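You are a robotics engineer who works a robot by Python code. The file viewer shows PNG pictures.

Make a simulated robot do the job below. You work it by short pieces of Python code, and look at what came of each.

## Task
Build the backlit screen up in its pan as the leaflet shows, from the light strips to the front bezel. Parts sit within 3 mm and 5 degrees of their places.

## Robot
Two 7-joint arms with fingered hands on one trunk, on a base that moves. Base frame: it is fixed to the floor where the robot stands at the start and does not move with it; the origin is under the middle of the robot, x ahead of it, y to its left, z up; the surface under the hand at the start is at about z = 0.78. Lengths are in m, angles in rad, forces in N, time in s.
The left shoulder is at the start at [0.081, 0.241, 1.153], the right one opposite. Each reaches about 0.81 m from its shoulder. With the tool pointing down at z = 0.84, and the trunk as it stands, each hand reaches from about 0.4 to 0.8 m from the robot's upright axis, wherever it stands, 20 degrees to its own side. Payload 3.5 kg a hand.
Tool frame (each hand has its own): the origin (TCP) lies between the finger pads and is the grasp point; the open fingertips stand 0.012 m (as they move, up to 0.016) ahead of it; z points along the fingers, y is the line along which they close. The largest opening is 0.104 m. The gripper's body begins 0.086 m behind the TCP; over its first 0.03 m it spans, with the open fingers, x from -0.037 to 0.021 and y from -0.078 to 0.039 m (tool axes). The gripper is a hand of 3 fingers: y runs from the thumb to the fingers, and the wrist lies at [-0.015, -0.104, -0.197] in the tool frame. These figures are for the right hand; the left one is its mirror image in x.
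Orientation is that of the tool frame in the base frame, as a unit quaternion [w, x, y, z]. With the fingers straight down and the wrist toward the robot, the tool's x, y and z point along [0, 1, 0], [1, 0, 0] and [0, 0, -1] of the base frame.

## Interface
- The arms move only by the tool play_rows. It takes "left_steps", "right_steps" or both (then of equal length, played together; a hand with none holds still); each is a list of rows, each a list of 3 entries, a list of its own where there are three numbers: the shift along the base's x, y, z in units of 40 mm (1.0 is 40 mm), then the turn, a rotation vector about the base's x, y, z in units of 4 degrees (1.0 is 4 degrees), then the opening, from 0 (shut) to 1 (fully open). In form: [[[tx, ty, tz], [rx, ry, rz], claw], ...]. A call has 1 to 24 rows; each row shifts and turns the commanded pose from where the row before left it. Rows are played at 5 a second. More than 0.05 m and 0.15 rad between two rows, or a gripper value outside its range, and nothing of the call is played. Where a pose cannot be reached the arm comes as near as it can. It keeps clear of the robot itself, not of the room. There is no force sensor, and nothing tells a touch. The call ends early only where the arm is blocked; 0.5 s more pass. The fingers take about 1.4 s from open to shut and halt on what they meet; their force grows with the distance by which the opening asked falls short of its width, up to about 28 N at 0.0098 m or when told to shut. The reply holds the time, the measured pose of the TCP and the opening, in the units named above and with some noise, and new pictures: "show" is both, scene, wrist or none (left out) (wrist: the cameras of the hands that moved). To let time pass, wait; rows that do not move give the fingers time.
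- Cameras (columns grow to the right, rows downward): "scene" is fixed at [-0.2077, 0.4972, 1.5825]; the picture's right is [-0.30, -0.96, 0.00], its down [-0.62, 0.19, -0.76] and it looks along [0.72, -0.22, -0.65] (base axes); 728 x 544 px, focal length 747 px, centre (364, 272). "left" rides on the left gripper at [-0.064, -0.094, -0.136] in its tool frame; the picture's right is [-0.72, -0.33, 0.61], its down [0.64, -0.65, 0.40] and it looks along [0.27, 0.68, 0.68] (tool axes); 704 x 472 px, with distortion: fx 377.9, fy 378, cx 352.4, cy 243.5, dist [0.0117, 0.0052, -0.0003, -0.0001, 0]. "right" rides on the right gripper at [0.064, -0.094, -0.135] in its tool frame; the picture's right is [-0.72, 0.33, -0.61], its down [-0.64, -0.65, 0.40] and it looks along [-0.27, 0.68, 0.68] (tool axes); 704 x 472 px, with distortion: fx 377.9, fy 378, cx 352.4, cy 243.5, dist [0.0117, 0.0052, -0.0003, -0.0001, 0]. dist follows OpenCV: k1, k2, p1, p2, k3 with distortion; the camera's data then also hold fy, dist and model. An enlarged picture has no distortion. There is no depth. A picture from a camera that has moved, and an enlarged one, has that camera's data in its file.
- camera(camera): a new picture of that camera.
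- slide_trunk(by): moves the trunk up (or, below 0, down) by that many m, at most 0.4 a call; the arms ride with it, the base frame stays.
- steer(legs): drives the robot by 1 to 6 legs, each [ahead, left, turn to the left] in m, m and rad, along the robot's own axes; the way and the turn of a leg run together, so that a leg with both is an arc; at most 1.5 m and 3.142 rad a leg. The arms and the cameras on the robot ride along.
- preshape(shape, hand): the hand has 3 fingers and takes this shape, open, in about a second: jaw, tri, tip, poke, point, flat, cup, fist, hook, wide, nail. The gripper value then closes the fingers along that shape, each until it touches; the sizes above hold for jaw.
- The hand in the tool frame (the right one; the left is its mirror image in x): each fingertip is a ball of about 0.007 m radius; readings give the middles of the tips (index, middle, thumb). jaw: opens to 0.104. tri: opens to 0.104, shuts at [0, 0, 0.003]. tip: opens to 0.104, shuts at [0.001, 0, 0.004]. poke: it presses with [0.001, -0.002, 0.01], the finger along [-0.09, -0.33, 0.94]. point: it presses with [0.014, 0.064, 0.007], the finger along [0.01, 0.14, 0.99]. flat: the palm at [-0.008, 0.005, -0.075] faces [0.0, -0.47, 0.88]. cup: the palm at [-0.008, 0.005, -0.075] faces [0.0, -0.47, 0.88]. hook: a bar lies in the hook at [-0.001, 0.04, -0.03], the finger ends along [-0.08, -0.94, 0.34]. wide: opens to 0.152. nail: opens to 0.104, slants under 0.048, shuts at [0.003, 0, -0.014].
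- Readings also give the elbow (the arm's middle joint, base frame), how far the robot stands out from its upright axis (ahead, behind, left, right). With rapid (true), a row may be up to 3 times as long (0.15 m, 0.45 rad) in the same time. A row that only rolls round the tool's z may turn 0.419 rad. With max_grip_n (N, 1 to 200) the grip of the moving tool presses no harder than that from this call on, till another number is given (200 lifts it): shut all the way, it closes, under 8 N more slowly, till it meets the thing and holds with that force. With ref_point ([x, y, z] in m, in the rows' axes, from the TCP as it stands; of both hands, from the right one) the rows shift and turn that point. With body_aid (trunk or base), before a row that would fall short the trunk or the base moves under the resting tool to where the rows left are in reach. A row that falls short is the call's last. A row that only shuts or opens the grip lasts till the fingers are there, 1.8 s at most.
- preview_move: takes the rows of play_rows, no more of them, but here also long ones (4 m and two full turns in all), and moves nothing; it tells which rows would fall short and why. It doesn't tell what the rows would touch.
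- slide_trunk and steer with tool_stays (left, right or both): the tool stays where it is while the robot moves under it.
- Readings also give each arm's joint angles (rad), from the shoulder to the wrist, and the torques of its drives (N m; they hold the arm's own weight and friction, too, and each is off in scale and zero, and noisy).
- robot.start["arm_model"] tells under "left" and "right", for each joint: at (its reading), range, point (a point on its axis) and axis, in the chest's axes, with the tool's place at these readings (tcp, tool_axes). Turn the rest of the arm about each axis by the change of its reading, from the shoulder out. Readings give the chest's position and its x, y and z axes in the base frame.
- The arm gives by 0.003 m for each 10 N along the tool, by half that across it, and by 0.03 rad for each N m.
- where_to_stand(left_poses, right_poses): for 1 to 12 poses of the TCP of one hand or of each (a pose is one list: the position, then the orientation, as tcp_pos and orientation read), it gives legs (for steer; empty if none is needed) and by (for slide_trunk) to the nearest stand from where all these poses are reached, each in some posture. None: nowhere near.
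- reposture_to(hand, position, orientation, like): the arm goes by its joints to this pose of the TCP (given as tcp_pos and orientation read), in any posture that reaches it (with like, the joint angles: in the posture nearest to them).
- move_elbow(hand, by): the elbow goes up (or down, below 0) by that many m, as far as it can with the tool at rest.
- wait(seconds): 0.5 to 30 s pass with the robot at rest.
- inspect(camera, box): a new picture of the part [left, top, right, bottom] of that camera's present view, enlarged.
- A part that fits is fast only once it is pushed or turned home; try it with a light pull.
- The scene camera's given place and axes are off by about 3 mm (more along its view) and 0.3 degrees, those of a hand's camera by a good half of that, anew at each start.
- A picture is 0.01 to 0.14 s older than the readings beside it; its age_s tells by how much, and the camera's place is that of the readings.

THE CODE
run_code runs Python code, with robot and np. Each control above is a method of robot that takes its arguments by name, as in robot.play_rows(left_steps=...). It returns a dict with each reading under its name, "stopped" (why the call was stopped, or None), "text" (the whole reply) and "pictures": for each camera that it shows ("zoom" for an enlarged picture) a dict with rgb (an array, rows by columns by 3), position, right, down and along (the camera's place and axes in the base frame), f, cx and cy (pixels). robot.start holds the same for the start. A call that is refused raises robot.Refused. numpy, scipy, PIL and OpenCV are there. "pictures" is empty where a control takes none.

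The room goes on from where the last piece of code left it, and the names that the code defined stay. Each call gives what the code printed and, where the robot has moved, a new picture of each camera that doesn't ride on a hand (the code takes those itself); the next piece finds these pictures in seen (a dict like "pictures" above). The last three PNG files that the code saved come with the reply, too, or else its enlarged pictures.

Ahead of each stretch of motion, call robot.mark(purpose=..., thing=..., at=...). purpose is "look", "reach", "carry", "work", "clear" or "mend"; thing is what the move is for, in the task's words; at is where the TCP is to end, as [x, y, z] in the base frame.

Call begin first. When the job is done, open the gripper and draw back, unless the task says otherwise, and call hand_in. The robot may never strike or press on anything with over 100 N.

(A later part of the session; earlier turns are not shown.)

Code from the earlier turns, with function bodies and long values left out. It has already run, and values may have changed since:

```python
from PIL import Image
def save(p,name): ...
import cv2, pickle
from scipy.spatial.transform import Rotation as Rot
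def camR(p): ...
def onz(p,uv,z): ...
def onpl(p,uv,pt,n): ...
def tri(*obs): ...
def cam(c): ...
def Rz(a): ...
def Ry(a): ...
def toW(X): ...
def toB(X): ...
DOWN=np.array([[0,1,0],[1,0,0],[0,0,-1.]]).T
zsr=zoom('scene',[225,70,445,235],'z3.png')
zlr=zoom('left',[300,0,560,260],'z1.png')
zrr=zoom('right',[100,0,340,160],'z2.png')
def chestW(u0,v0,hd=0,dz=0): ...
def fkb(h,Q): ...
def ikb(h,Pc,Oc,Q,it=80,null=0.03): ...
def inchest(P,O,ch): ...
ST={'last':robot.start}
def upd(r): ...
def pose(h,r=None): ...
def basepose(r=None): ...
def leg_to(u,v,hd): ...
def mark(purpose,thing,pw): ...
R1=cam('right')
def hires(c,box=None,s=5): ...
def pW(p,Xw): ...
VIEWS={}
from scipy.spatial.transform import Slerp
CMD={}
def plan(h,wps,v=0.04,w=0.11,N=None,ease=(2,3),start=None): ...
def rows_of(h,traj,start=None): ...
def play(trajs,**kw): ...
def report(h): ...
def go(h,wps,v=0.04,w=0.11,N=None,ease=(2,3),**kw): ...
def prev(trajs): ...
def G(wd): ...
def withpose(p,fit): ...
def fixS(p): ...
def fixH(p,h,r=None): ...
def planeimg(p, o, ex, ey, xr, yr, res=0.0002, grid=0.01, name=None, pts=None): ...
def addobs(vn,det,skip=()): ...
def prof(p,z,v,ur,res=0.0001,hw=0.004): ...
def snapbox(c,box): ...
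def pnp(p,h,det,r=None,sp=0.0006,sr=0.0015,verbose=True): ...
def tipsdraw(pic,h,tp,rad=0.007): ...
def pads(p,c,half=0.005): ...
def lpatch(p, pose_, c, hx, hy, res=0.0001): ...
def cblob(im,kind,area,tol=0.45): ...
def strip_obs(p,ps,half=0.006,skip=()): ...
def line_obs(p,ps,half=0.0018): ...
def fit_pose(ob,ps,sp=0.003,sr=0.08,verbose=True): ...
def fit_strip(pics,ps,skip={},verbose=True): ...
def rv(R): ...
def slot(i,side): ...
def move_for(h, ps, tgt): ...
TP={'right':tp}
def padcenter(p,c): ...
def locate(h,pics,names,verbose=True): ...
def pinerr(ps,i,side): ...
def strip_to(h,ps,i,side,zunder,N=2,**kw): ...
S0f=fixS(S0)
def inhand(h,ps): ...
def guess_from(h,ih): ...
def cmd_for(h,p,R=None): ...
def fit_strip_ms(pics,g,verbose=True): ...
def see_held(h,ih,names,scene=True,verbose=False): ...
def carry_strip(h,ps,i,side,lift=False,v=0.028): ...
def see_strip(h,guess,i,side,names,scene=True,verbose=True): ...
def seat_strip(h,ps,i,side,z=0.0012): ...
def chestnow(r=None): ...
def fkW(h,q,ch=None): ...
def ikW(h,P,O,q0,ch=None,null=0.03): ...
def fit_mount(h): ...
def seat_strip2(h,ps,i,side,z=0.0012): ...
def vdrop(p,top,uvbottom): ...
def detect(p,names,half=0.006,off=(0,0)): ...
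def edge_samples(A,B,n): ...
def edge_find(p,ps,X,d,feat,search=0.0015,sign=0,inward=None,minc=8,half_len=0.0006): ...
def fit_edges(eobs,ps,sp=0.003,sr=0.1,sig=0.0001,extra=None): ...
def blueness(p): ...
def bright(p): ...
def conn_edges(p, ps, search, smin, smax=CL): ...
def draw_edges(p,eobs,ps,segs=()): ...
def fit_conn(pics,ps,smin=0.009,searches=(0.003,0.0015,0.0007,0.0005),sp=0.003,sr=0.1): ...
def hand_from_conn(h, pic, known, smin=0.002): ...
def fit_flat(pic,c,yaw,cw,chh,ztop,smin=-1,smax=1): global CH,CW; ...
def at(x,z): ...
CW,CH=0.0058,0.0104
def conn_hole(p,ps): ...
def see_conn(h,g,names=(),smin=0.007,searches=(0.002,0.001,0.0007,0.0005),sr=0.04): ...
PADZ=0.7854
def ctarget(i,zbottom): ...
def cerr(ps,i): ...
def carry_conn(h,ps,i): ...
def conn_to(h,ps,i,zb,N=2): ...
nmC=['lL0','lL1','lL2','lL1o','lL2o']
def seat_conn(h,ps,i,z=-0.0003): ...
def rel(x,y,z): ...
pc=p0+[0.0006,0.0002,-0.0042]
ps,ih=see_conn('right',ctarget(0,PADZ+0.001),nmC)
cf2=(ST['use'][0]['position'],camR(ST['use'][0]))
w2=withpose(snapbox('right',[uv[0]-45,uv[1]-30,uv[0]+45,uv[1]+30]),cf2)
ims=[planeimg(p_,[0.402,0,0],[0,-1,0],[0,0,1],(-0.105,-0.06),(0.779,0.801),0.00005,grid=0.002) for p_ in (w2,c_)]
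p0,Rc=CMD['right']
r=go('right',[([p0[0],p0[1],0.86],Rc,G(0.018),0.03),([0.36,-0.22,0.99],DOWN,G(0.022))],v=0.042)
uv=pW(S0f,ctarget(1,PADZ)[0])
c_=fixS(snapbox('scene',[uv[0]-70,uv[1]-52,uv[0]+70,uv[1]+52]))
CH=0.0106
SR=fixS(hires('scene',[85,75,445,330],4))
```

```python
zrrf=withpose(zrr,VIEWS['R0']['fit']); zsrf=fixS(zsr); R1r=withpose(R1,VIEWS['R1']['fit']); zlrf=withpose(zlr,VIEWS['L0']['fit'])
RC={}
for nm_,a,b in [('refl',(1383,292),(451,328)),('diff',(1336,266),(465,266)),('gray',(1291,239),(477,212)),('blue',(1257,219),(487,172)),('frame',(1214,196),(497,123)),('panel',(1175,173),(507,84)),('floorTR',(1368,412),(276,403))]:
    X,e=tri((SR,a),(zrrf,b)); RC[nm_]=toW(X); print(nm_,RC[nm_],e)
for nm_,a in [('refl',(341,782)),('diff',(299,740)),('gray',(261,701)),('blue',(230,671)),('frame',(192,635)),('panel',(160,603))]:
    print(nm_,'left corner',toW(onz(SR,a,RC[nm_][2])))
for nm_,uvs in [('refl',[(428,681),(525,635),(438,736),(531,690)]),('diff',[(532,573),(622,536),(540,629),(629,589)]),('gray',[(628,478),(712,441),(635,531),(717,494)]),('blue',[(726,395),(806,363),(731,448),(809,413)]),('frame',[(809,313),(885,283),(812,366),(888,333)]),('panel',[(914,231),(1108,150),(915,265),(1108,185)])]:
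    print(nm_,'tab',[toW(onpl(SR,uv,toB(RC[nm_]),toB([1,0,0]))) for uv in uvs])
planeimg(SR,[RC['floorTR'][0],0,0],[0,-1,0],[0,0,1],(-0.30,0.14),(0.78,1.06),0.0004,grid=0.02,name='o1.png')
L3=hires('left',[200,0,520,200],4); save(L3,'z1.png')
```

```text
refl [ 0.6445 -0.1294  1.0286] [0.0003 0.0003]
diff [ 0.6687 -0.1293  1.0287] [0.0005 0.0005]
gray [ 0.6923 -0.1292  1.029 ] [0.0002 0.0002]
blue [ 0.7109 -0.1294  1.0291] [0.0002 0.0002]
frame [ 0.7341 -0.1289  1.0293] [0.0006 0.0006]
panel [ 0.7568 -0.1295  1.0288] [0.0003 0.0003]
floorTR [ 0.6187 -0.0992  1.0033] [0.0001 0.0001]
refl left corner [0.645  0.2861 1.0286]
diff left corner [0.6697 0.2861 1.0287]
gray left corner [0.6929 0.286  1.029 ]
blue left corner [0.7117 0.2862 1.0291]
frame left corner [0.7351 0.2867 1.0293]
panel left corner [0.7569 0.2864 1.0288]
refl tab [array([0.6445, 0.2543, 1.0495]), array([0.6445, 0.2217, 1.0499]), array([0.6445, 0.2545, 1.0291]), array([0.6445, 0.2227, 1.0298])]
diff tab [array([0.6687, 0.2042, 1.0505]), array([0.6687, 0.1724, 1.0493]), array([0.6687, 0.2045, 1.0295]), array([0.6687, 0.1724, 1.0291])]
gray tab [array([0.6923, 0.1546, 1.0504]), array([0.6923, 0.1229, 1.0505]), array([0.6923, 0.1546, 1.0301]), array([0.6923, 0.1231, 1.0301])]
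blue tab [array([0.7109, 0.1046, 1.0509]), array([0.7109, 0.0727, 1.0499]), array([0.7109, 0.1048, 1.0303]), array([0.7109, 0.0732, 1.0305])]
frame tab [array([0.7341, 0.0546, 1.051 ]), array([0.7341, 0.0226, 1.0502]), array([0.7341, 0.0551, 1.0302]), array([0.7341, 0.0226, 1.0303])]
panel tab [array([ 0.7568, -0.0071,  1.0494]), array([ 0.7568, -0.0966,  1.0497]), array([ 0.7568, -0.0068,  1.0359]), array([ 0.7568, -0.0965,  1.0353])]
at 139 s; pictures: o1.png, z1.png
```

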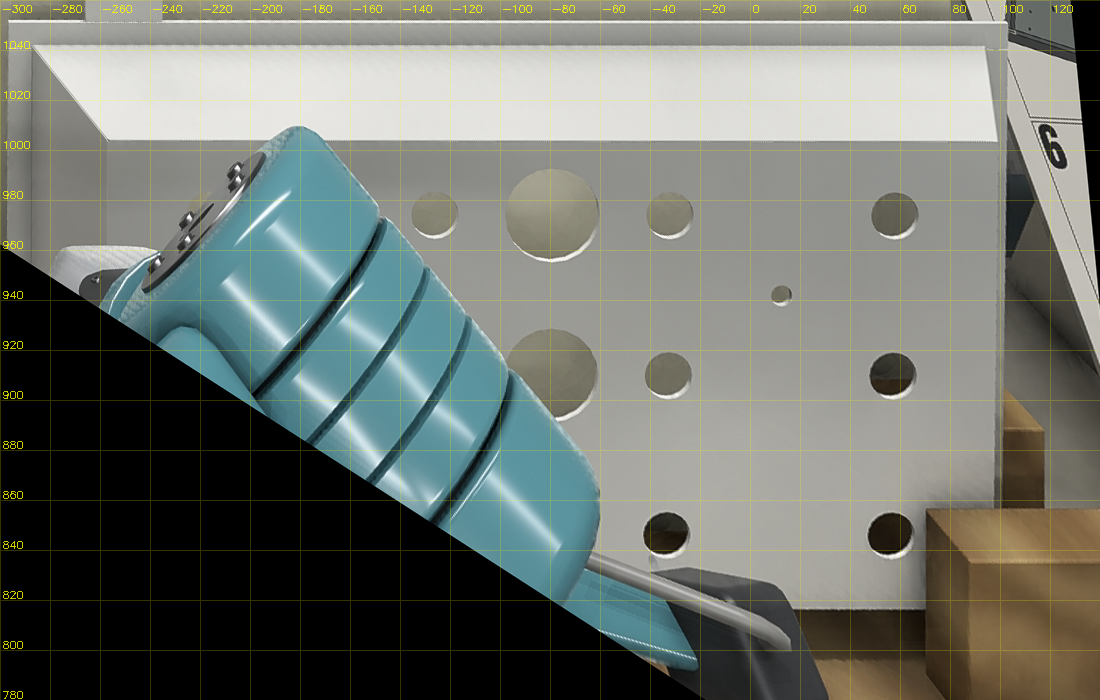

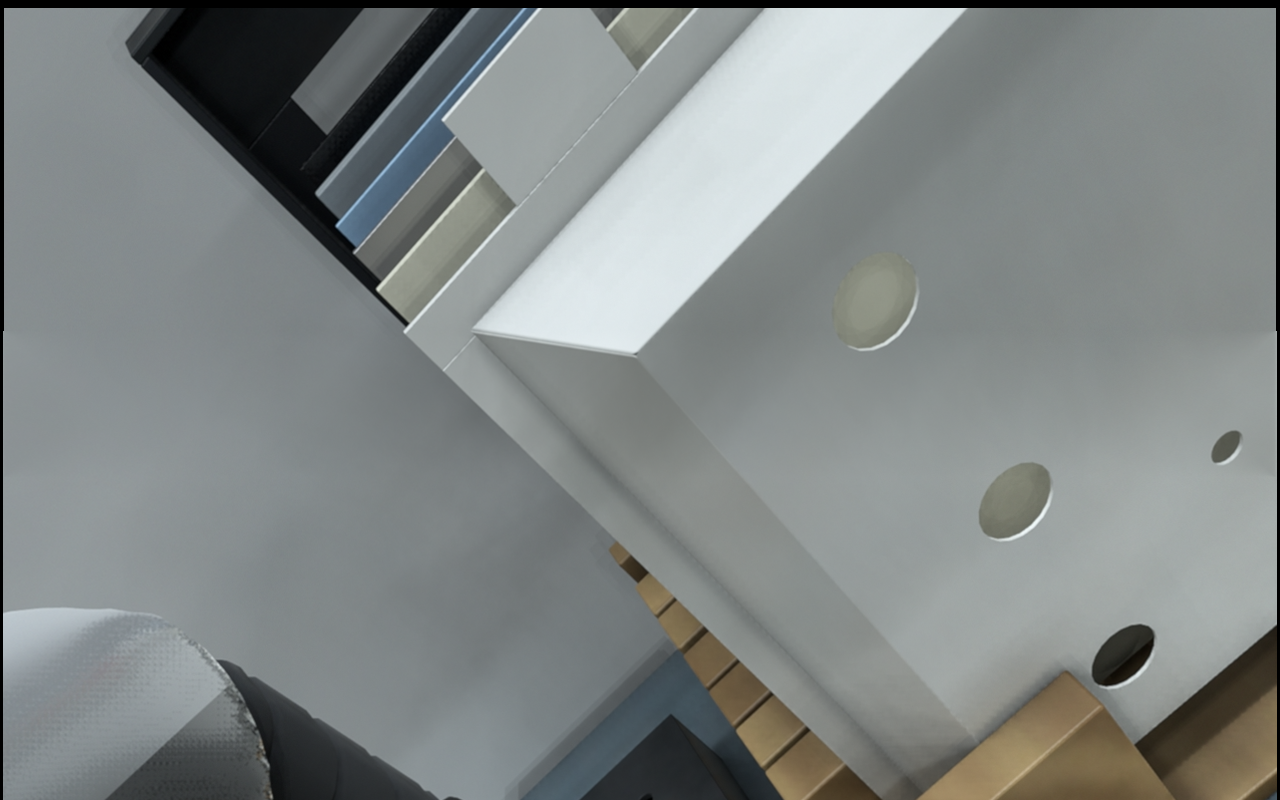

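```python
def HP(alpha): return Ry(-np.radians(alpha))@DOWN
def sheet_path(ut,vt):
    P=[([ut-0.03,vt,1.11],HP(0)),([ut,vt,1.048],HP(0)),([ut,vt,1.125],HP(0)),([0.53,vt,1.125],HP(10)),([0.40,vt,1.09],HP(30))]
    for gam in (40,50,60,70,80,90):
        P.append(([0.464-0.257*np.sin(np.radians(gam)),vt,0.8155+0.257*np.cos(np.radians(gam))],HP(min(gam,gam*80/90+2))))
    P.append(([0.17,vt,0.83],HP(80)))
    return P
def try_stand(h,u0,v0,P,hd=0,verbose=True):
    ub,vb,hb=basepose(); Rrel=Rz(hb-hd)
    traj=[(np.array([ub,vb,0])+Rrel@(np.array(p)-np.array([u0,v0,0])),Rrel@O,0.2) for p,O in P]
    t=robot.preview_move(**{h+'_steps':rows_of(h,traj)})['text'].split('\n')[0]
    if verbose: print((u0,v0),t[:330])
    return t
def follow(h,P,ch,q0,n=6):
    q=np.array(q0,float); out=[]
    for (p0,O0),(p1,O1) in zip([P[0]]+P[:-1],P):
        sl=Slerp([0,1],Rot.from_matrix(np.array([O0,O1])))
        for t in np.linspace(0,1,n+1)[1:]:
            Pc,Oc=inchest(np.array(p0)*(1-t)+np.array(p1)*t,sl(t).as_matrix(),ch); Q,e,mg,pts=ikb(h,Pc,Oc,q[None],it=25); q=Q[0]
        out.append((np.round(q,2),round(e[0],4),round(mg[0],2),np.round(ch[0]+ch[1]@pts[0,3],2)))
    return out
P=sheet_path(0.645,0.238)
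for u0,v0 in [(-0.13,0.1),(-0.07,0.1),(-0.07,0.0),(-0.04,0.05),(-0.04,0.0),(-0.04,-0.05),(0.0,0.0),(0.0,-0.05)]: try_stand('left',u0,v0,P)
for o in follow('left',P,chestW(-0.05,0.0),ST['last']['left_joint angles']): print(o)
```

```text
(-0.13, 0.1) left hand would fall short: row 1, 2, 3, 6, 7, 8, 9, 10, 11, 12 (row 1: the arm is stretched; short by 0.005 m and 0.0 rad; another posture of the arm reaches the last pose; with body_aid the robot looks for a place from which the rows are in reach)
(-0.07, 0.1) left hand would fall short: row 5, 6, 7, 8, 9, 10, 11, 12 (row 5: joint 4 at its end (1 is at the shoulder); short by 0.007 m and 0.017 rad; another posture of the arm reaches the last pose; with body_aid the robot looks for a place from which the rows are in reach)
(-0.07, 0.0) left hand would fall short: row 5, 6, 7, 8, 9, 10, 11, 12 (row 5: joint 4 at its end (1 is at the shoulder); short by 0.019 m and 0.052 rad; another posture of the arm reaches the last pose; with body_aid the robot looks for a place from which the rows are in reach)
(-0.04, 0.05) left hand would fall short: row 5, 6, 7, 8, 9, 10, 11, 12 (row 5: joint 4 at its end (1 is at the shoulder); short by 0.036 m and 0.087 rad; another posture of the arm reaches the last pose; with body_aid the robot looks for a place from which the rows are in reach)
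(-0.04, 0.0) left hand would fall short: row 5, 6, 7, 8, 9, 10, 11, 12 (row 5: joint 4 at its end (1 is at the shoulder); short by 0.038 m and 0.105 rad; another posture of the arm reaches the last pose; with body_aid the robot looks for a place from which the rows are in reach)
(-0.04, -0.05) left hand would fall short: row 5, 6, 7, 8, 9, 10, 11, 12 (row 5: joint 4 at its end (1 is at the shoulder); short by 0.032 m and 0.087 rad; another posture of the arm reaches the last pose; with body_aid the robot looks for a place from which the rows are in reach)
(0.0, 0.0) left hand would fall short: row 5, 6, 7, 8, 9, 10, 11, 12 (row 5: joint 4 at its end (1 is at the shoulder); short by 0.062 m and 0.175 rad; another posture of the arm reaches the last pose; with body_aid the robot looks for a place from which the rows are in reach)
(0.0, -0.05) left hand would fall short: row 5, 6, 7, 8, 9, 10, 11, 12 (row 5: joint 4 at its end (1 is at the shoulder); short by 0.056 m and 0.157 rad; another posture of the arm reaches the last pose; with body_aid the robot looks for a place from which the rows are in reach)
(array([ 1.96,  0.62, -1.41,  1.26,  1.27, -1.38,  0.64]), np.float64(0.0), np.float64(0.63), array([0.29, 0.39, 1.21]))
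(array([ 1.86,  0.58, -1.46,  1.16,  1.23, -1.24,  0.62]), np.float64(0.0), np.float64(0.77), array([0.3 , 0.38, 1.19]))
(array([ 2.  ,  0.5 , -1.43,  1.01,  1.31, -1.35,  0.51]), np.float64(0.0), np.float64(0.66), array([0.3 , 0.36, 1.23]))
(array([ 2.04,  0.92, -1.45,  1.88,  1.18, -1.38,  0.98]), np.float64(0.0), np.float64(0.62), array([0.23, 0.46, 1.22]))
(array([ 1.96,  1.32, -1.47,  2.51,  0.71, -1.44,  1.43]), np.float64(0.0901), np.float64(0.0), array([0.13, 0.53, 1.18]))
(array([ 1.4 ,  2.57, -1.87,  2.51, -0.33, -0.6 ,  1.54]), np.float64(0.4191), np.float64(0.0), array([-0.19,  0.43,  1.22]))
(array([ 0.56,  2.19, -1.82,  2.51, -1.38, -1.3 ,  2.07]), np.float64(0.3308), np.float64(0.0), array([-0.03,  0.5 ,  1.29]))
(array([ 0.21,  1.33, -1.69,  2.51, -1.68, -1.62,  1.75]), np.float64(0.0832), np.float64(0.0), array([0.03, 0.53, 1.05]))
(array([-0.12,  1.17, -1.39,  2.42, -1.9 , -1.61,  1.9 ]), np.float64(0.0), np.float64(0.1), array([-0.  ,  0.51,  1.01]))
(array([-0.29,  0.99, -1.16,  2.11, -2.08, -1.61,  2.11]), np.float64(0.0), np.float64(0.39), array([-0.04,  0.48,  0.98]))
(array([-0.31,  0.79, -1.03,  1.76, -2.24, -1.68,  2.33]), np.float64(0.0), np.float64(0.33), array([-0.06,  0.44,  0.94]))
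(array([-0.44,  0.82, -1.  ,  1.84, -2.3 , -1.7 ,  2.29]), np.float64(0.0), np.float64(0.31), array([-0.08,  0.44,  0.96]))
at 139 s; pictures: scene
```

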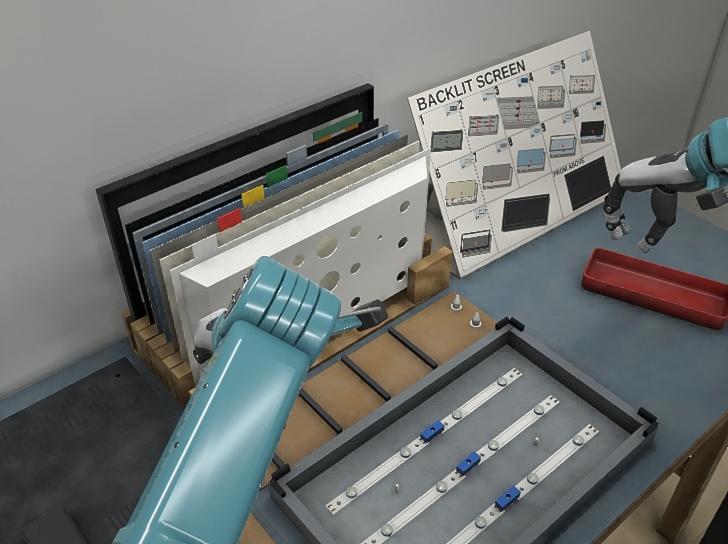

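```python
p=cam('scene'); save(p,'s.png')
```

```text
at 139 s; pictures: s.png
```

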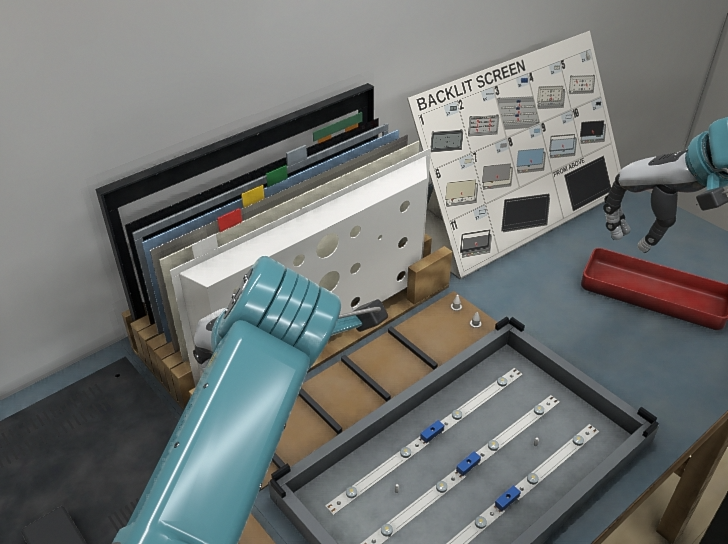

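```python
L=hires('scene',[400,25,630,285],6)
src=np.float32([[409,97],[590,31],[622,196],[462,276]]); src=(src-[400,25])*6
dst=np.float32([[0,0],[1680,0],[1680,1188],[0,1188]])
M=cv2.getPerspectiveTransform(src.astype(np.float32),dst)
I=cv2.warpPerspective(L['rgb'],M,(1680,1188),flags=cv2.INTER_CUBIC); Image.fromarray(I).save('leaf.png')
print(robot.start['arm_model']['left'])
```

```text
{'at': [0.09355, 1.24302, 1.12085, 2.13454, 1.55334, -2.00992, 0.29252], 'range': [[-1.15192, 2.96706], [-0.40143, 2.56563], [-2.56563, 2.56563], [0.03491, 2.51327], [-2.86234, 2.86234], [-2.00713, 2.00713], [-3.00197, 3.00197]], 'point': [[0.02, 0.1735, 0.0], [0.02, 0.2405, 0.0], [0.0227, 0.3262, -0.029], [0.0392, 0.5344, -0.0711], [0.0706, 0.5386, 0.017], [0.1241, 0.4892, 0.1917], [0.1642, 0.4892, 0.1541]], 'axis': [[0.0, -1.0, 0.0], [0.9956, 0.0, 0.0934], [-0.0301, -0.9468, 0.3205], [0.935, -0.14, -0.3259], [-0.2827, 0.2609, -0.923], [-0.1979, -0.9575, -0.21], [-0.7294, 0.0007, 0.6841]], 'slides': [False, False, False, False, False, False, False], 'tcp': [0.2607, 0.474, 0.0152], 'tool_axes': [[0.0006, 1.0, -0.0004], [0.9853, -0.0006, 0.1708], [0.1708, -0.0005, -0.9853]]}
at 139 s; pictures: leaf.png
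```

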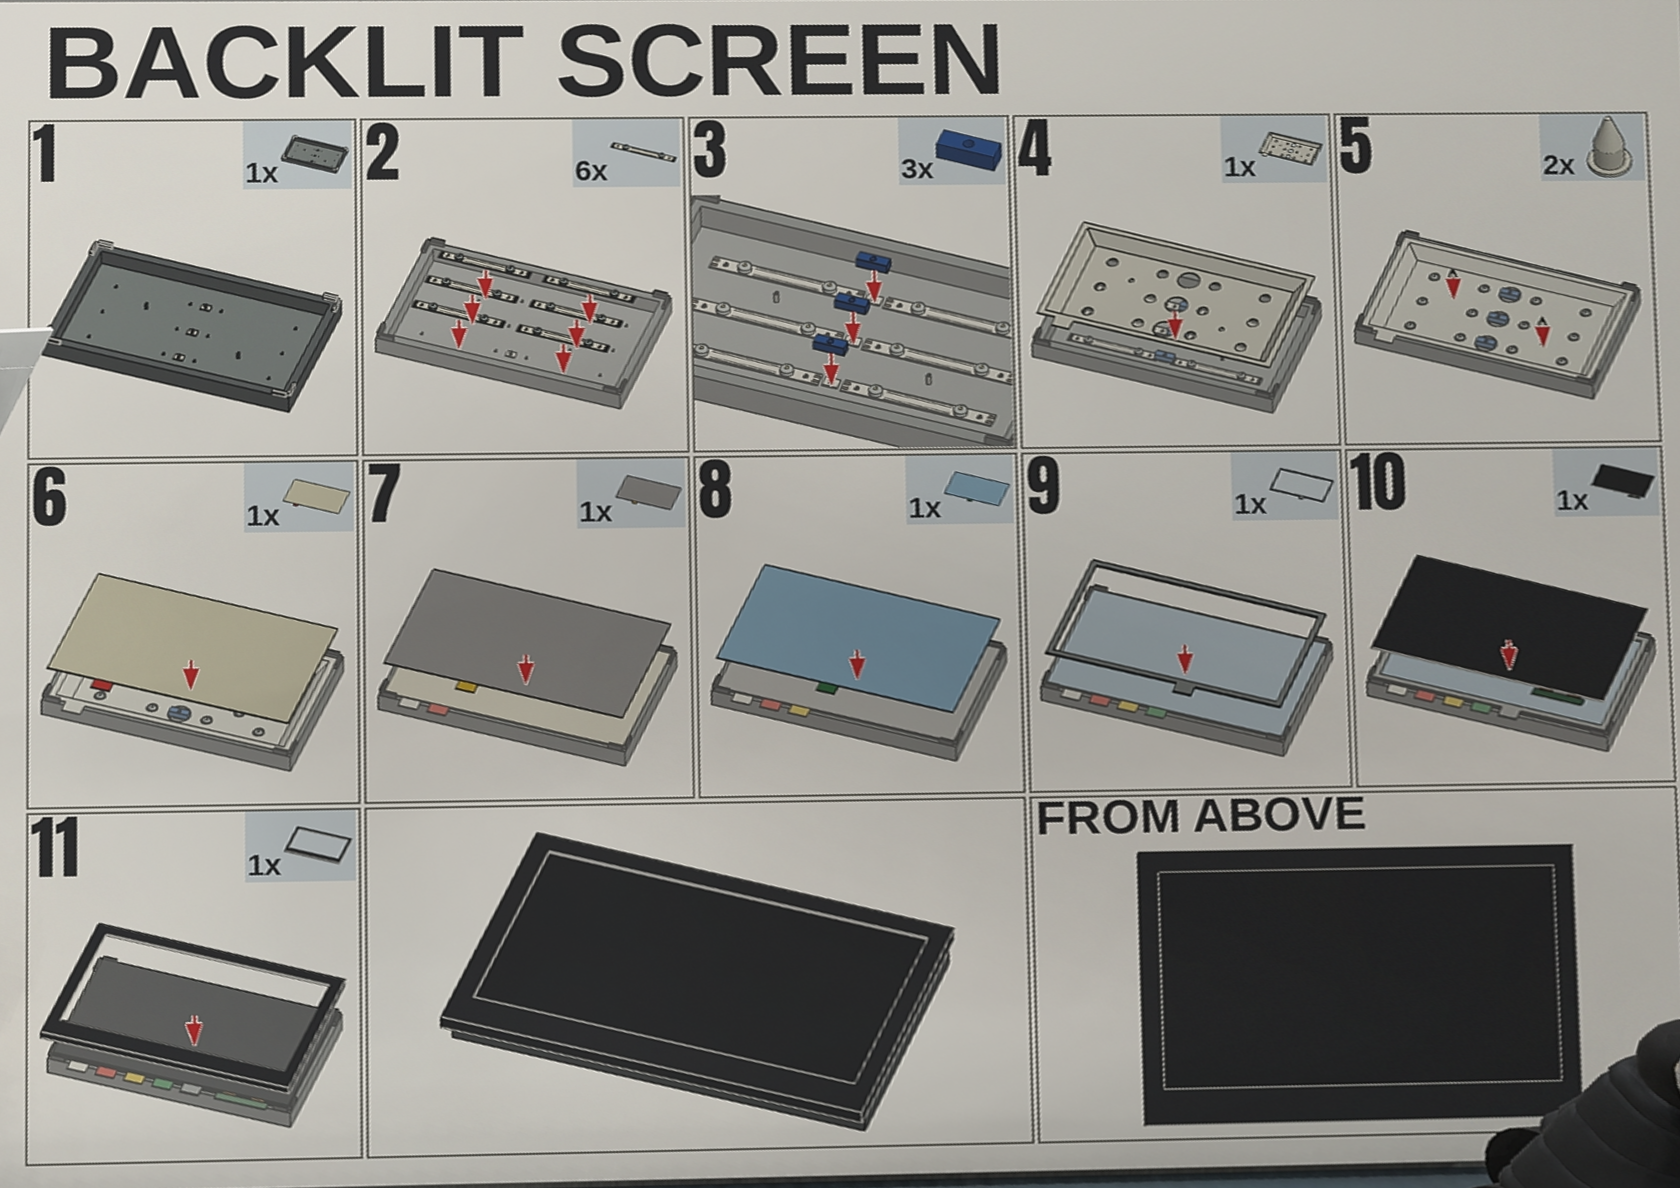

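```python
print(ST['last']['text'][:2500])
qL=np.array(ST['last']['left_joint angles'])
def lay_path(vt,uh,zl=0.8155,R0=0.257):
    P=[([uh,vt,1.125],HP(0))]
    for gam,up,al in ((35,0.04,35),(55,0.015,58),(60,0,58),(70,0,64),(80,0,70),(90,0,75)):
        P.append(([0.464-R0*np.sin(np.radians(gam)),vt,zl+up+R0*np.cos(np.radians(gam))],HP(al)))
    P.append(([0.17,vt,0.825],HP(75)))
    return P
for u0 in (-0.08,-0.04,0.0):
    o=follow('left',[([0.645,0.2385,1.11],HP(0)),([0.645,0.2385,1.048],HP(0)),([0.645,0.2385,1.125],HP(0))],chestW(u0,0.1),qL)
    print(u0,[(x[1],x[2]) for x in o],o[-1][0])
for u0 in (-0.2,-0.25,-0.3,-0.35):
  for v0 in (0.1,0.0):
    o=follow('left',lay_path(0.2385,0.645+u0+0.04),chestW(u0,v0),qL)
    print(u0,v0,[(x[1],x[2]) for x in o],o[2][0],o[-2][0],o[-2][3])
```

```text
time: 138.5
left_tcp_pos: [0.2798, 0.4674, 1.019]
left_orientation: [0.001, 0.553, 0.833, 0.001]
left_grip_width: 0.0279
left_shape: jaw
left_fingertips: [[-0.0064, 0.0222, 0.0038], [0.0106, 0.0216, 0.0039], [0.0011, -0.0213, 0.0023]]
left_joint angles: [1.749, 0.888, -1.37, 1.878, 1.094, -1.407, 0.997]
left_joint torques: [12.42, -0.31, 6.47, -0.31, -0.47, 0.31, 0.02]
left_elbow: [-0.0645, 0.5723, 1.1601]
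right_tcp_pos: [0.4204, -0.0631, 0.9904]
right_orientation: [-0.001, 0.553, 0.833, -0.001]
right_grip_width: 0.0214
right_shape: jaw
right_fingertips: [[0.0057, 0.0178, 0.004], [-0.0104, 0.0184, 0.0047], [-0.0005, -0.0181, 0.0035]]
right_joint angles: [1.861, 1.286, -1.581, 2.15, -1.988, 1.229, -2.213]
right_joint torques: [8.41, -0.79, 5.88, 0.08, -0.46, -0.26, 0.06]
right_elbow: [0.2143, -0.373, 1.1653]
right joints allow a turn about the tool's z of: [5.585, -0.524]
trunk travel left (down, up): [-0.25, 0.504]
robot x, y, heading: [-0.16, 0.0404, 0.393]
stands out: [0.63, 0.24, 0.525, 0.587]
chest position: [-0.1034, 0.0606, 1.156]
chest axes: [[0.9106, 0.3763, -0.1707], [-0.3819, 0.9242, 0.0], [0.1577, 0.0652, 0.9853]]
-0.08 [(np.float64(0.0), np.float64(0.56)), (np.float64(0.0), np.float64(0.64)), (np.float64(0.0), np.float64(0.54))] [ 1.99  0.13 -1.38  0.61  1.24 -1.33  0.48]
-0.04 [(np.float64(0.0), np.float64(0.62)), (np.float64(0.0), np.float64(0.72)), (np.float64(0.0), np.float64(0.63))] [ 2.02  0.33 -1.47  1.03  1.28 -1.38  0.71]
0.0 [(np.float64(0.0), np.float64(0.58)), (np.float64(0.0), np.float64(0.69)), (np.float64(0.0), np.float64(0.6))] [ 2.07  0.45 -1.53  1.3   1.32 -1.41  0.87]
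-0.2 0.1 [(np.float64(0.0), np.float64(0.61)), (np.float64(0.0), np.float64(0.06)), (np.float64(0.0017), np.float64(0.0)), (np.float64(0.0), np.float64(0.06)), (np.float64(0.0), np.float64(0.23)), (np.float64(0.0), np.float64(0.47)), (np.float64(0.0), np.float64(0.65)), (np.float64(0.0), np.float64(0.63))] [ 1.07  0.78 -1.72  2.51 -0.88 -1.76  1.51] [ 0.15  0.58 -1.18  1.78 -1.88 -1.36  2.05] [-0.11  0.48  0.89]
-0.2 0.0 [(np.float64(0.0), np.float64(0.63)), (np.float64(0.0), np.float64(0.0)), (np.float64(0.0323), np.float64(0.0)), (np.float64(0.0), np.float64(0.0)), (np.float64(0.0), np.float64(0.18)), (np.float64(0.0), np.float64(0.42)), (np.float64(0.0), np.float64(0.57)), (np.float64(0.0), np.float64(0.56))] [ 1.04  1.25 -1.7   2.51 -0.92 -1.45  1.79] [ 0.15  0.86 -1.18  1.82 -1.81 -1.44  2.25] [-0.11  0.45  0.94]
-0.25 0.1 [(np.float64(0.0), np.float64(0.61)), (np.float64(0.0), np.float64(0.25)), (np.float64(0.0), np.float64(0.13)), (np.float64(0.0), np.float64(0.18)), (np.float64(0.0), np.float64(0.33)), (np.float64(0.0), np.float64(0.55)), (np.float64(0.0), np.float64(0.67)), (np.float64(0.0), np.float64(0.67))] [ 1.21  0.77 -1.72  2.39 -0.72 -1.67  1.63] [ 0.29  0.56 -1.21  1.7  -1.77 -1.33  2.07] [-0.12  0.48  0.89]
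-0.25 0.0 [(np.float64(0.0), np.float64(0.63)), (np.float64(0.0), np.float64(0.2)), (np.float64(0.0), np.float64(0.07)), (np.float64(0.0), np.float64(0.13)), (np.float64(0.0), np.float64(0.28)), (np.float64(0.0), np.float64(0.5)), (np.float64(0.0), np.float64(0.62)), (np.float64(0.0), np.float64(0.61))] [ 1.1   1.19 -1.61  2.44 -0.79 -1.35  1.8 ] [ 0.3   0.83 -1.22  1.74 -1.71 -1.39  2.27] [-0.13  0.44  0.93]
-0.3 0.1 [(np.float64(0.0), np.float64(0.61)), (np.float64(0.0), np.float64(0.45)), (np.float64(0.0), np.float64(0.28)), (np.float64(0.0), np.float64(0.32)), (np.float64(0.0), np.float64(0.45)), (np.float64(0.0), np.float64(0.65)), (np.float64(0.0), np.float64(0.7)), (np.float64(0.0), np.float64(0.7))] [ 1.28  0.76 -1.68  2.23 -0.63 -1.54  1.7 ] [ 0.44  0.53 -1.25  1.59 -1.67 -1.31  2.11] [-0.14  0.47  0.89]
-0.3 0.0 [(np.float64(0.0), np.float64(0.63)), (np.float64(0.0), np.float64(0.4)), (np.float64(0.0), np.float64(0.23)), (np.float64(0.0), np.float64(0.27)), (np.float64(0.0), np.float64(0.4)), (np.float64(0.0), np.float64(0.61)), (np.float64(0.0), np.float64(0.68)), (np.float64(0.0), np.float64(0.67))] [ 1.14  1.11 -1.53  2.28 -0.7  -1.24  1.81] [ 0.44  0.78 -1.25  1.64 -1.64 -1.33  2.31] [-0.15  0.43  0.93]
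-0.35 0.1 [(np.float64(0.0), np.float64(0.61)), (np.float64(0.0), np.float64(0.66)), (np.float64(0.0), np.float64(0.45)), (np.float64(0.0), np.float64(0.48)), (np.float64(0.0), np.float64(0.59)), (np.float64(0.0), np.float64(0.75)), (np.float64(0.0), np.float64(0.73)), (np.float64(0.0), np.float64(0.73))] [ 1.3   0.72 -1.63  2.06 -0.57 -1.4   1.73] [ 0.58  0.49 -1.29  1.45 -1.59 -1.28  2.18] [-0.15  0.46  0.9 ]
-0.35 0.0 [(np.float64(0.0), np.float64(0.63)), (np.float64(0.0), np.float64(0.62)), (np.float64(0.0), np.float64(0.41)), (np.float64(0.0), np.float64(0.44)), (np.float64(0.0), np.float64(0.55)), (np.float64(0.0), np.float64(0.75)), (np.float64(0.0), np.float64(0.63)), (np.float64(0.0), np.float64(0.7))] [ 1.14  1.03 -1.44  2.1  -0.64 -1.12  1.81] [ 0.55  0.72 -1.25  1.5  -1.6  -1.26  2.37] [-0.17  0.42  0.93]
at 139 s; pictures: none, as the robot has not moved
```

```python
def drive(u,v,hd=0.0,**kw):
    b0=basepose(); r=upd(robot.steer(legs=[leg_to(u,v,hd)],**kw)); b1=basepose()
    dR=Rz(b1[2]-b0[2])
    for h in ('left','right'):
        if kw.get('tool_stays') in (h,'both'): continue
        CMD[h]=(np.array([b1[0],b1[1],0])+dR@(CMD[h][0]-np.array([b0[0],b0[1],0])),dR@CMD[h][1])
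    print('base',np.round(b1,4),'t',r['time'])
    for h in ('left','right'):
        p,O=pose(h); print(h,np.round(p,4),'meas-cmd mm',np.round((p-CMD[h][0])*1e3,1),np.round(np.degrees(Rot.from_matrix(O@CMD[h][1].T).as_rotvec()),2))
    return r
mark('reach','reflector',[0.6447,0.2385,1.075])
drive(-0.06,0.10,0.0)
tr=plan('left',[([0.57,0.28,1.095],DOWN,G(0.024),0.04),([0.6447,0.2385,1.095],DOWN,G(0.022),0.015),([0.6447,0.2385,1.072],DOWN,G(0.022))])
prev({'left':tr})
print(len(tr))
```

```text
base [-0.0614  0.0954  0.0005] t 140.0
left [0.5081 0.325  1.0196] meas-cmd mm [ 0.4  3.7 -0.4] [-0.03 -0.16 -0.12]
right [ 0.4356 -0.2181  0.9908] meas-cmd mm [2.4 1.4 0.8] [-0.13  0.19 -0.22]
every row is in reach
left fingertips at the last pose, as now bent (base frame): [[0.522, 0.479, 1.067], [0.516, 0.494, 1.067], [0.479, 0.468, 1.068]]
8
at 140 s; pictures: scene
```

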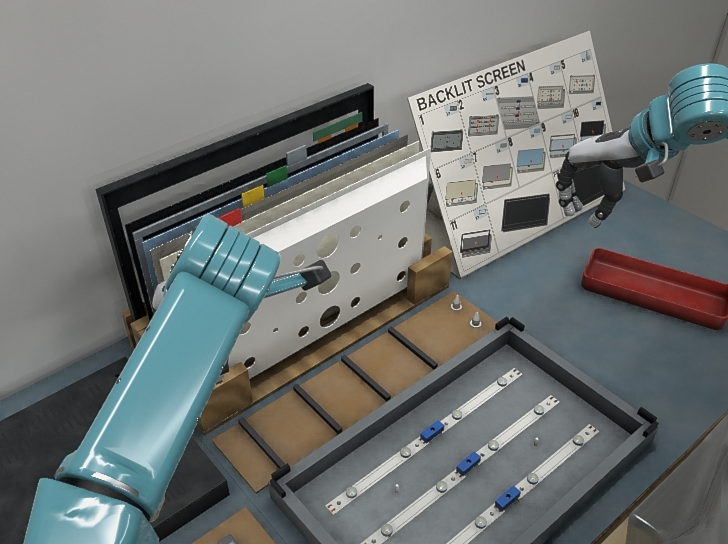

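```python
r=robot.camera(camera='left'); print([k for k in r.keys()])
```

```text
['stopped', 'text', 'taken', 'pictures']
at 140 s; pictures: none, as the robot has not moved
```

```python
ps=[cam('left') for i in range(6)]
for p in ps: print(toW(p['position']), np.round(p['along'],4))
print(ST['mount'], ST.keys())
```

```text
[0.4143 0.2599 1.1544] [ 0.5232  0.5205 -0.6748]
[0.4143 0.2599 1.1544] [ 0.5232  0.5205 -0.6748]
[0.4143 0.2599 1.1544] [ 0.5232  0.5205 -0.6748]
[0.4143 0.2599 1.1544] [ 0.5232  0.5205 -0.6748]
[0.4143 0.2599 1.1544] [ 0.5232  0.5205 -0.6748]
[0.4143 0.2599 1.1544] [ 0.5232  0.5205 -0.6748]
{'left': (array([-0.0622, -0.0955, -0.1359]), array([[-0.7186, -0.3271,  0.6137],
       [ 0.6418, -0.6518,  0.404 ],
       [ 0.2678,  0.6842,  0.6783]])), 'right': (array([ 0.063 , -0.0921, -0.1344]), array([[-0.7206,  0.3237, -0.6132],
       [-0.6386, -0.6543,  0.4051],
       [-0.2701,  0.6834,  0.6782]]))} dict_keys(['last', 'mount', 'scene', 'use', 'eo'])
at 140 s; pictures: none, as the robot has not moved
```

```python
def rezero(hs=('left','right'),k=1.0):
    for h in hs:
        p,O=pose(h); CMD[h]=(CMD[h][0]+k*(p-CMD[h][0]), Rot.from_rotvec(k*Rot.from_matrix(O@CMD[h][1].T).as_rotvec()).as_matrix()@CMD[h][1])
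rezero(k=0.8)
go('left',[([0.57,0.28,1.095],DOWN,G(0.024),0.04),([0.6447,0.2385,1.095],DOWN,G(0.022),0.015),([0.6447,0.2385,1.072],DOWN,G(0.022))],v=0.035,max_grip_n=200)
pl=fixH(cam('left'),'left'); save(pl,'l.png')
TP['left']=pose('left')
c=pW(pl,[0.6447,0.2385,1.05]); print(c)
z=fixH(snapbox('left',[c[0]-90,c[1]-60,c[0]+90,c[1]+60]),'left')
I=tipsdraw(z,'left',TP['left'])
for X in ([0.6447,0.2225,1.05],[0.6447,0.2545,1.05],[0.6447,0.2225,1.029],[0.6447,0.2545,1.029]):
    uv=pW(z,X); cv2.drawMarker(I,(int(uv[0]),int(uv[1])),(0,255,0),cv2.MARKER_CROSS,11,1)
Image.fromarray(I).save('z.png')
```

```text
left t=142.3 pos [0.6481 0.2393 1.0704] err mm [ 3.4  0.8 -1.6] deg [ 0.1   0.06 -0.06] w 0.0202 q [ 1.87  0.3  -1.37  0.96  1.14 -1.32  0.67]
[396.5613 330.2419]
at 142 s; pictures: scene, l.png, z.png
```

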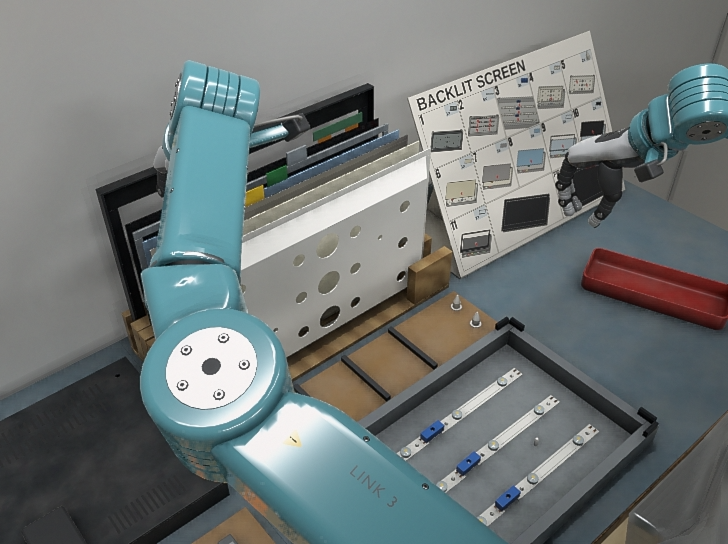

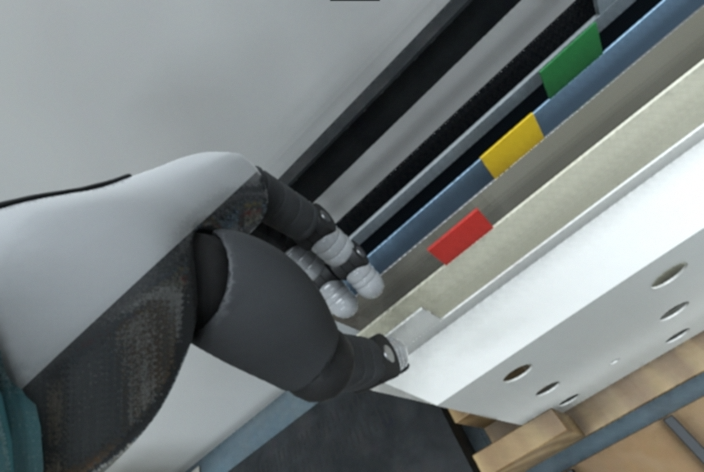

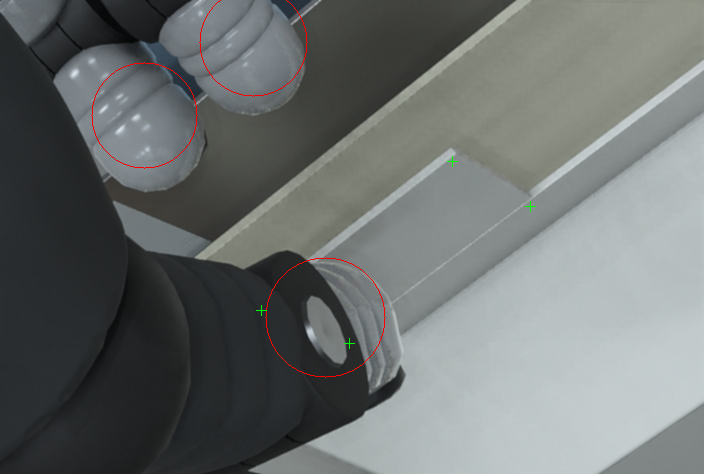

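```python
CMD['left']=(CMD['left'][0]+np.array([0.0028,0.0005,-0.001]),CMD['left'][1])
S_before=fixS(hires('scene',[180,120,470,420],4))
go('left',[([0.645,0.236,1.0465],DOWN,G(0.016))],v=0.015,ease=(1,2))
play({'left':[(CMD['left'][0],DOWN,0.0)]})
print(ST['last']['left_fingertips'],ST['last']['left_joint torques'])
tq0=np.array(ST['last']['left_joint torques'])
mark('carry','reflector',[0.207,0.236,0.817])
go('left',[(CMD['left'][0]+[0,0,0.015],DOWN,0.0)],v=0.008,ease=(1,1))
print(ST['last']['left_fingertips'],ST['last']['left_joint torques'])
S_after=fixS(hires('scene',[180,120,470,420],4))
Image.fromarray(np.hstack([S_before['rgb'][:,200:],S_after['rgb'][:,200:]])).save('s.png')
pl=fixH(cam('left'),'left'); save(pl,'l.png')
```

```text
left t=143.3 pos [0.6439 0.2365 1.0461] err mm [-1.1  0.5 -0.4] deg [ 0.06 -0.1  -0.06] w 0.0148 q [ 1.82  0.32 -1.38  1.02  1.1  -1.3   0.71]
left t=144.4 pos [0.6452 0.2365 1.0467] err mm [0.2 0.5 0.2] deg [-0.1  -0.06  0.04] w 0.0002 q [ 1.82  0.32 -1.38  1.02  1.1  -1.3   0.71]
[[-0.0072, 0.006, 0.0038], [0.0106, 0.0076, 0.0037], [-0.0005, -0.0036, 0.0013]] [16.41, -0.22, 5.48, 1.1, 0.13, 0.24, 0.0]
left t=145.5 pos [0.6445 0.2364 1.0597] err mm [-0.5  0.4 -1.8] deg [-0.1  -0.06  0.04] w 0.0002 q [ 1.84  0.31 -1.36  1.    1.11 -1.31  0.69]
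[[-0.0057, 0.0062, 0.0042], [0.0104, 0.0061, 0.0028], [-0.0005, -0.0036, 0.0013]] [17.41, 1.16, 5.24, 0.53, -0.38, 0.14, 0.0]
at 146 s; pictures: scene, s.png, l.png
```

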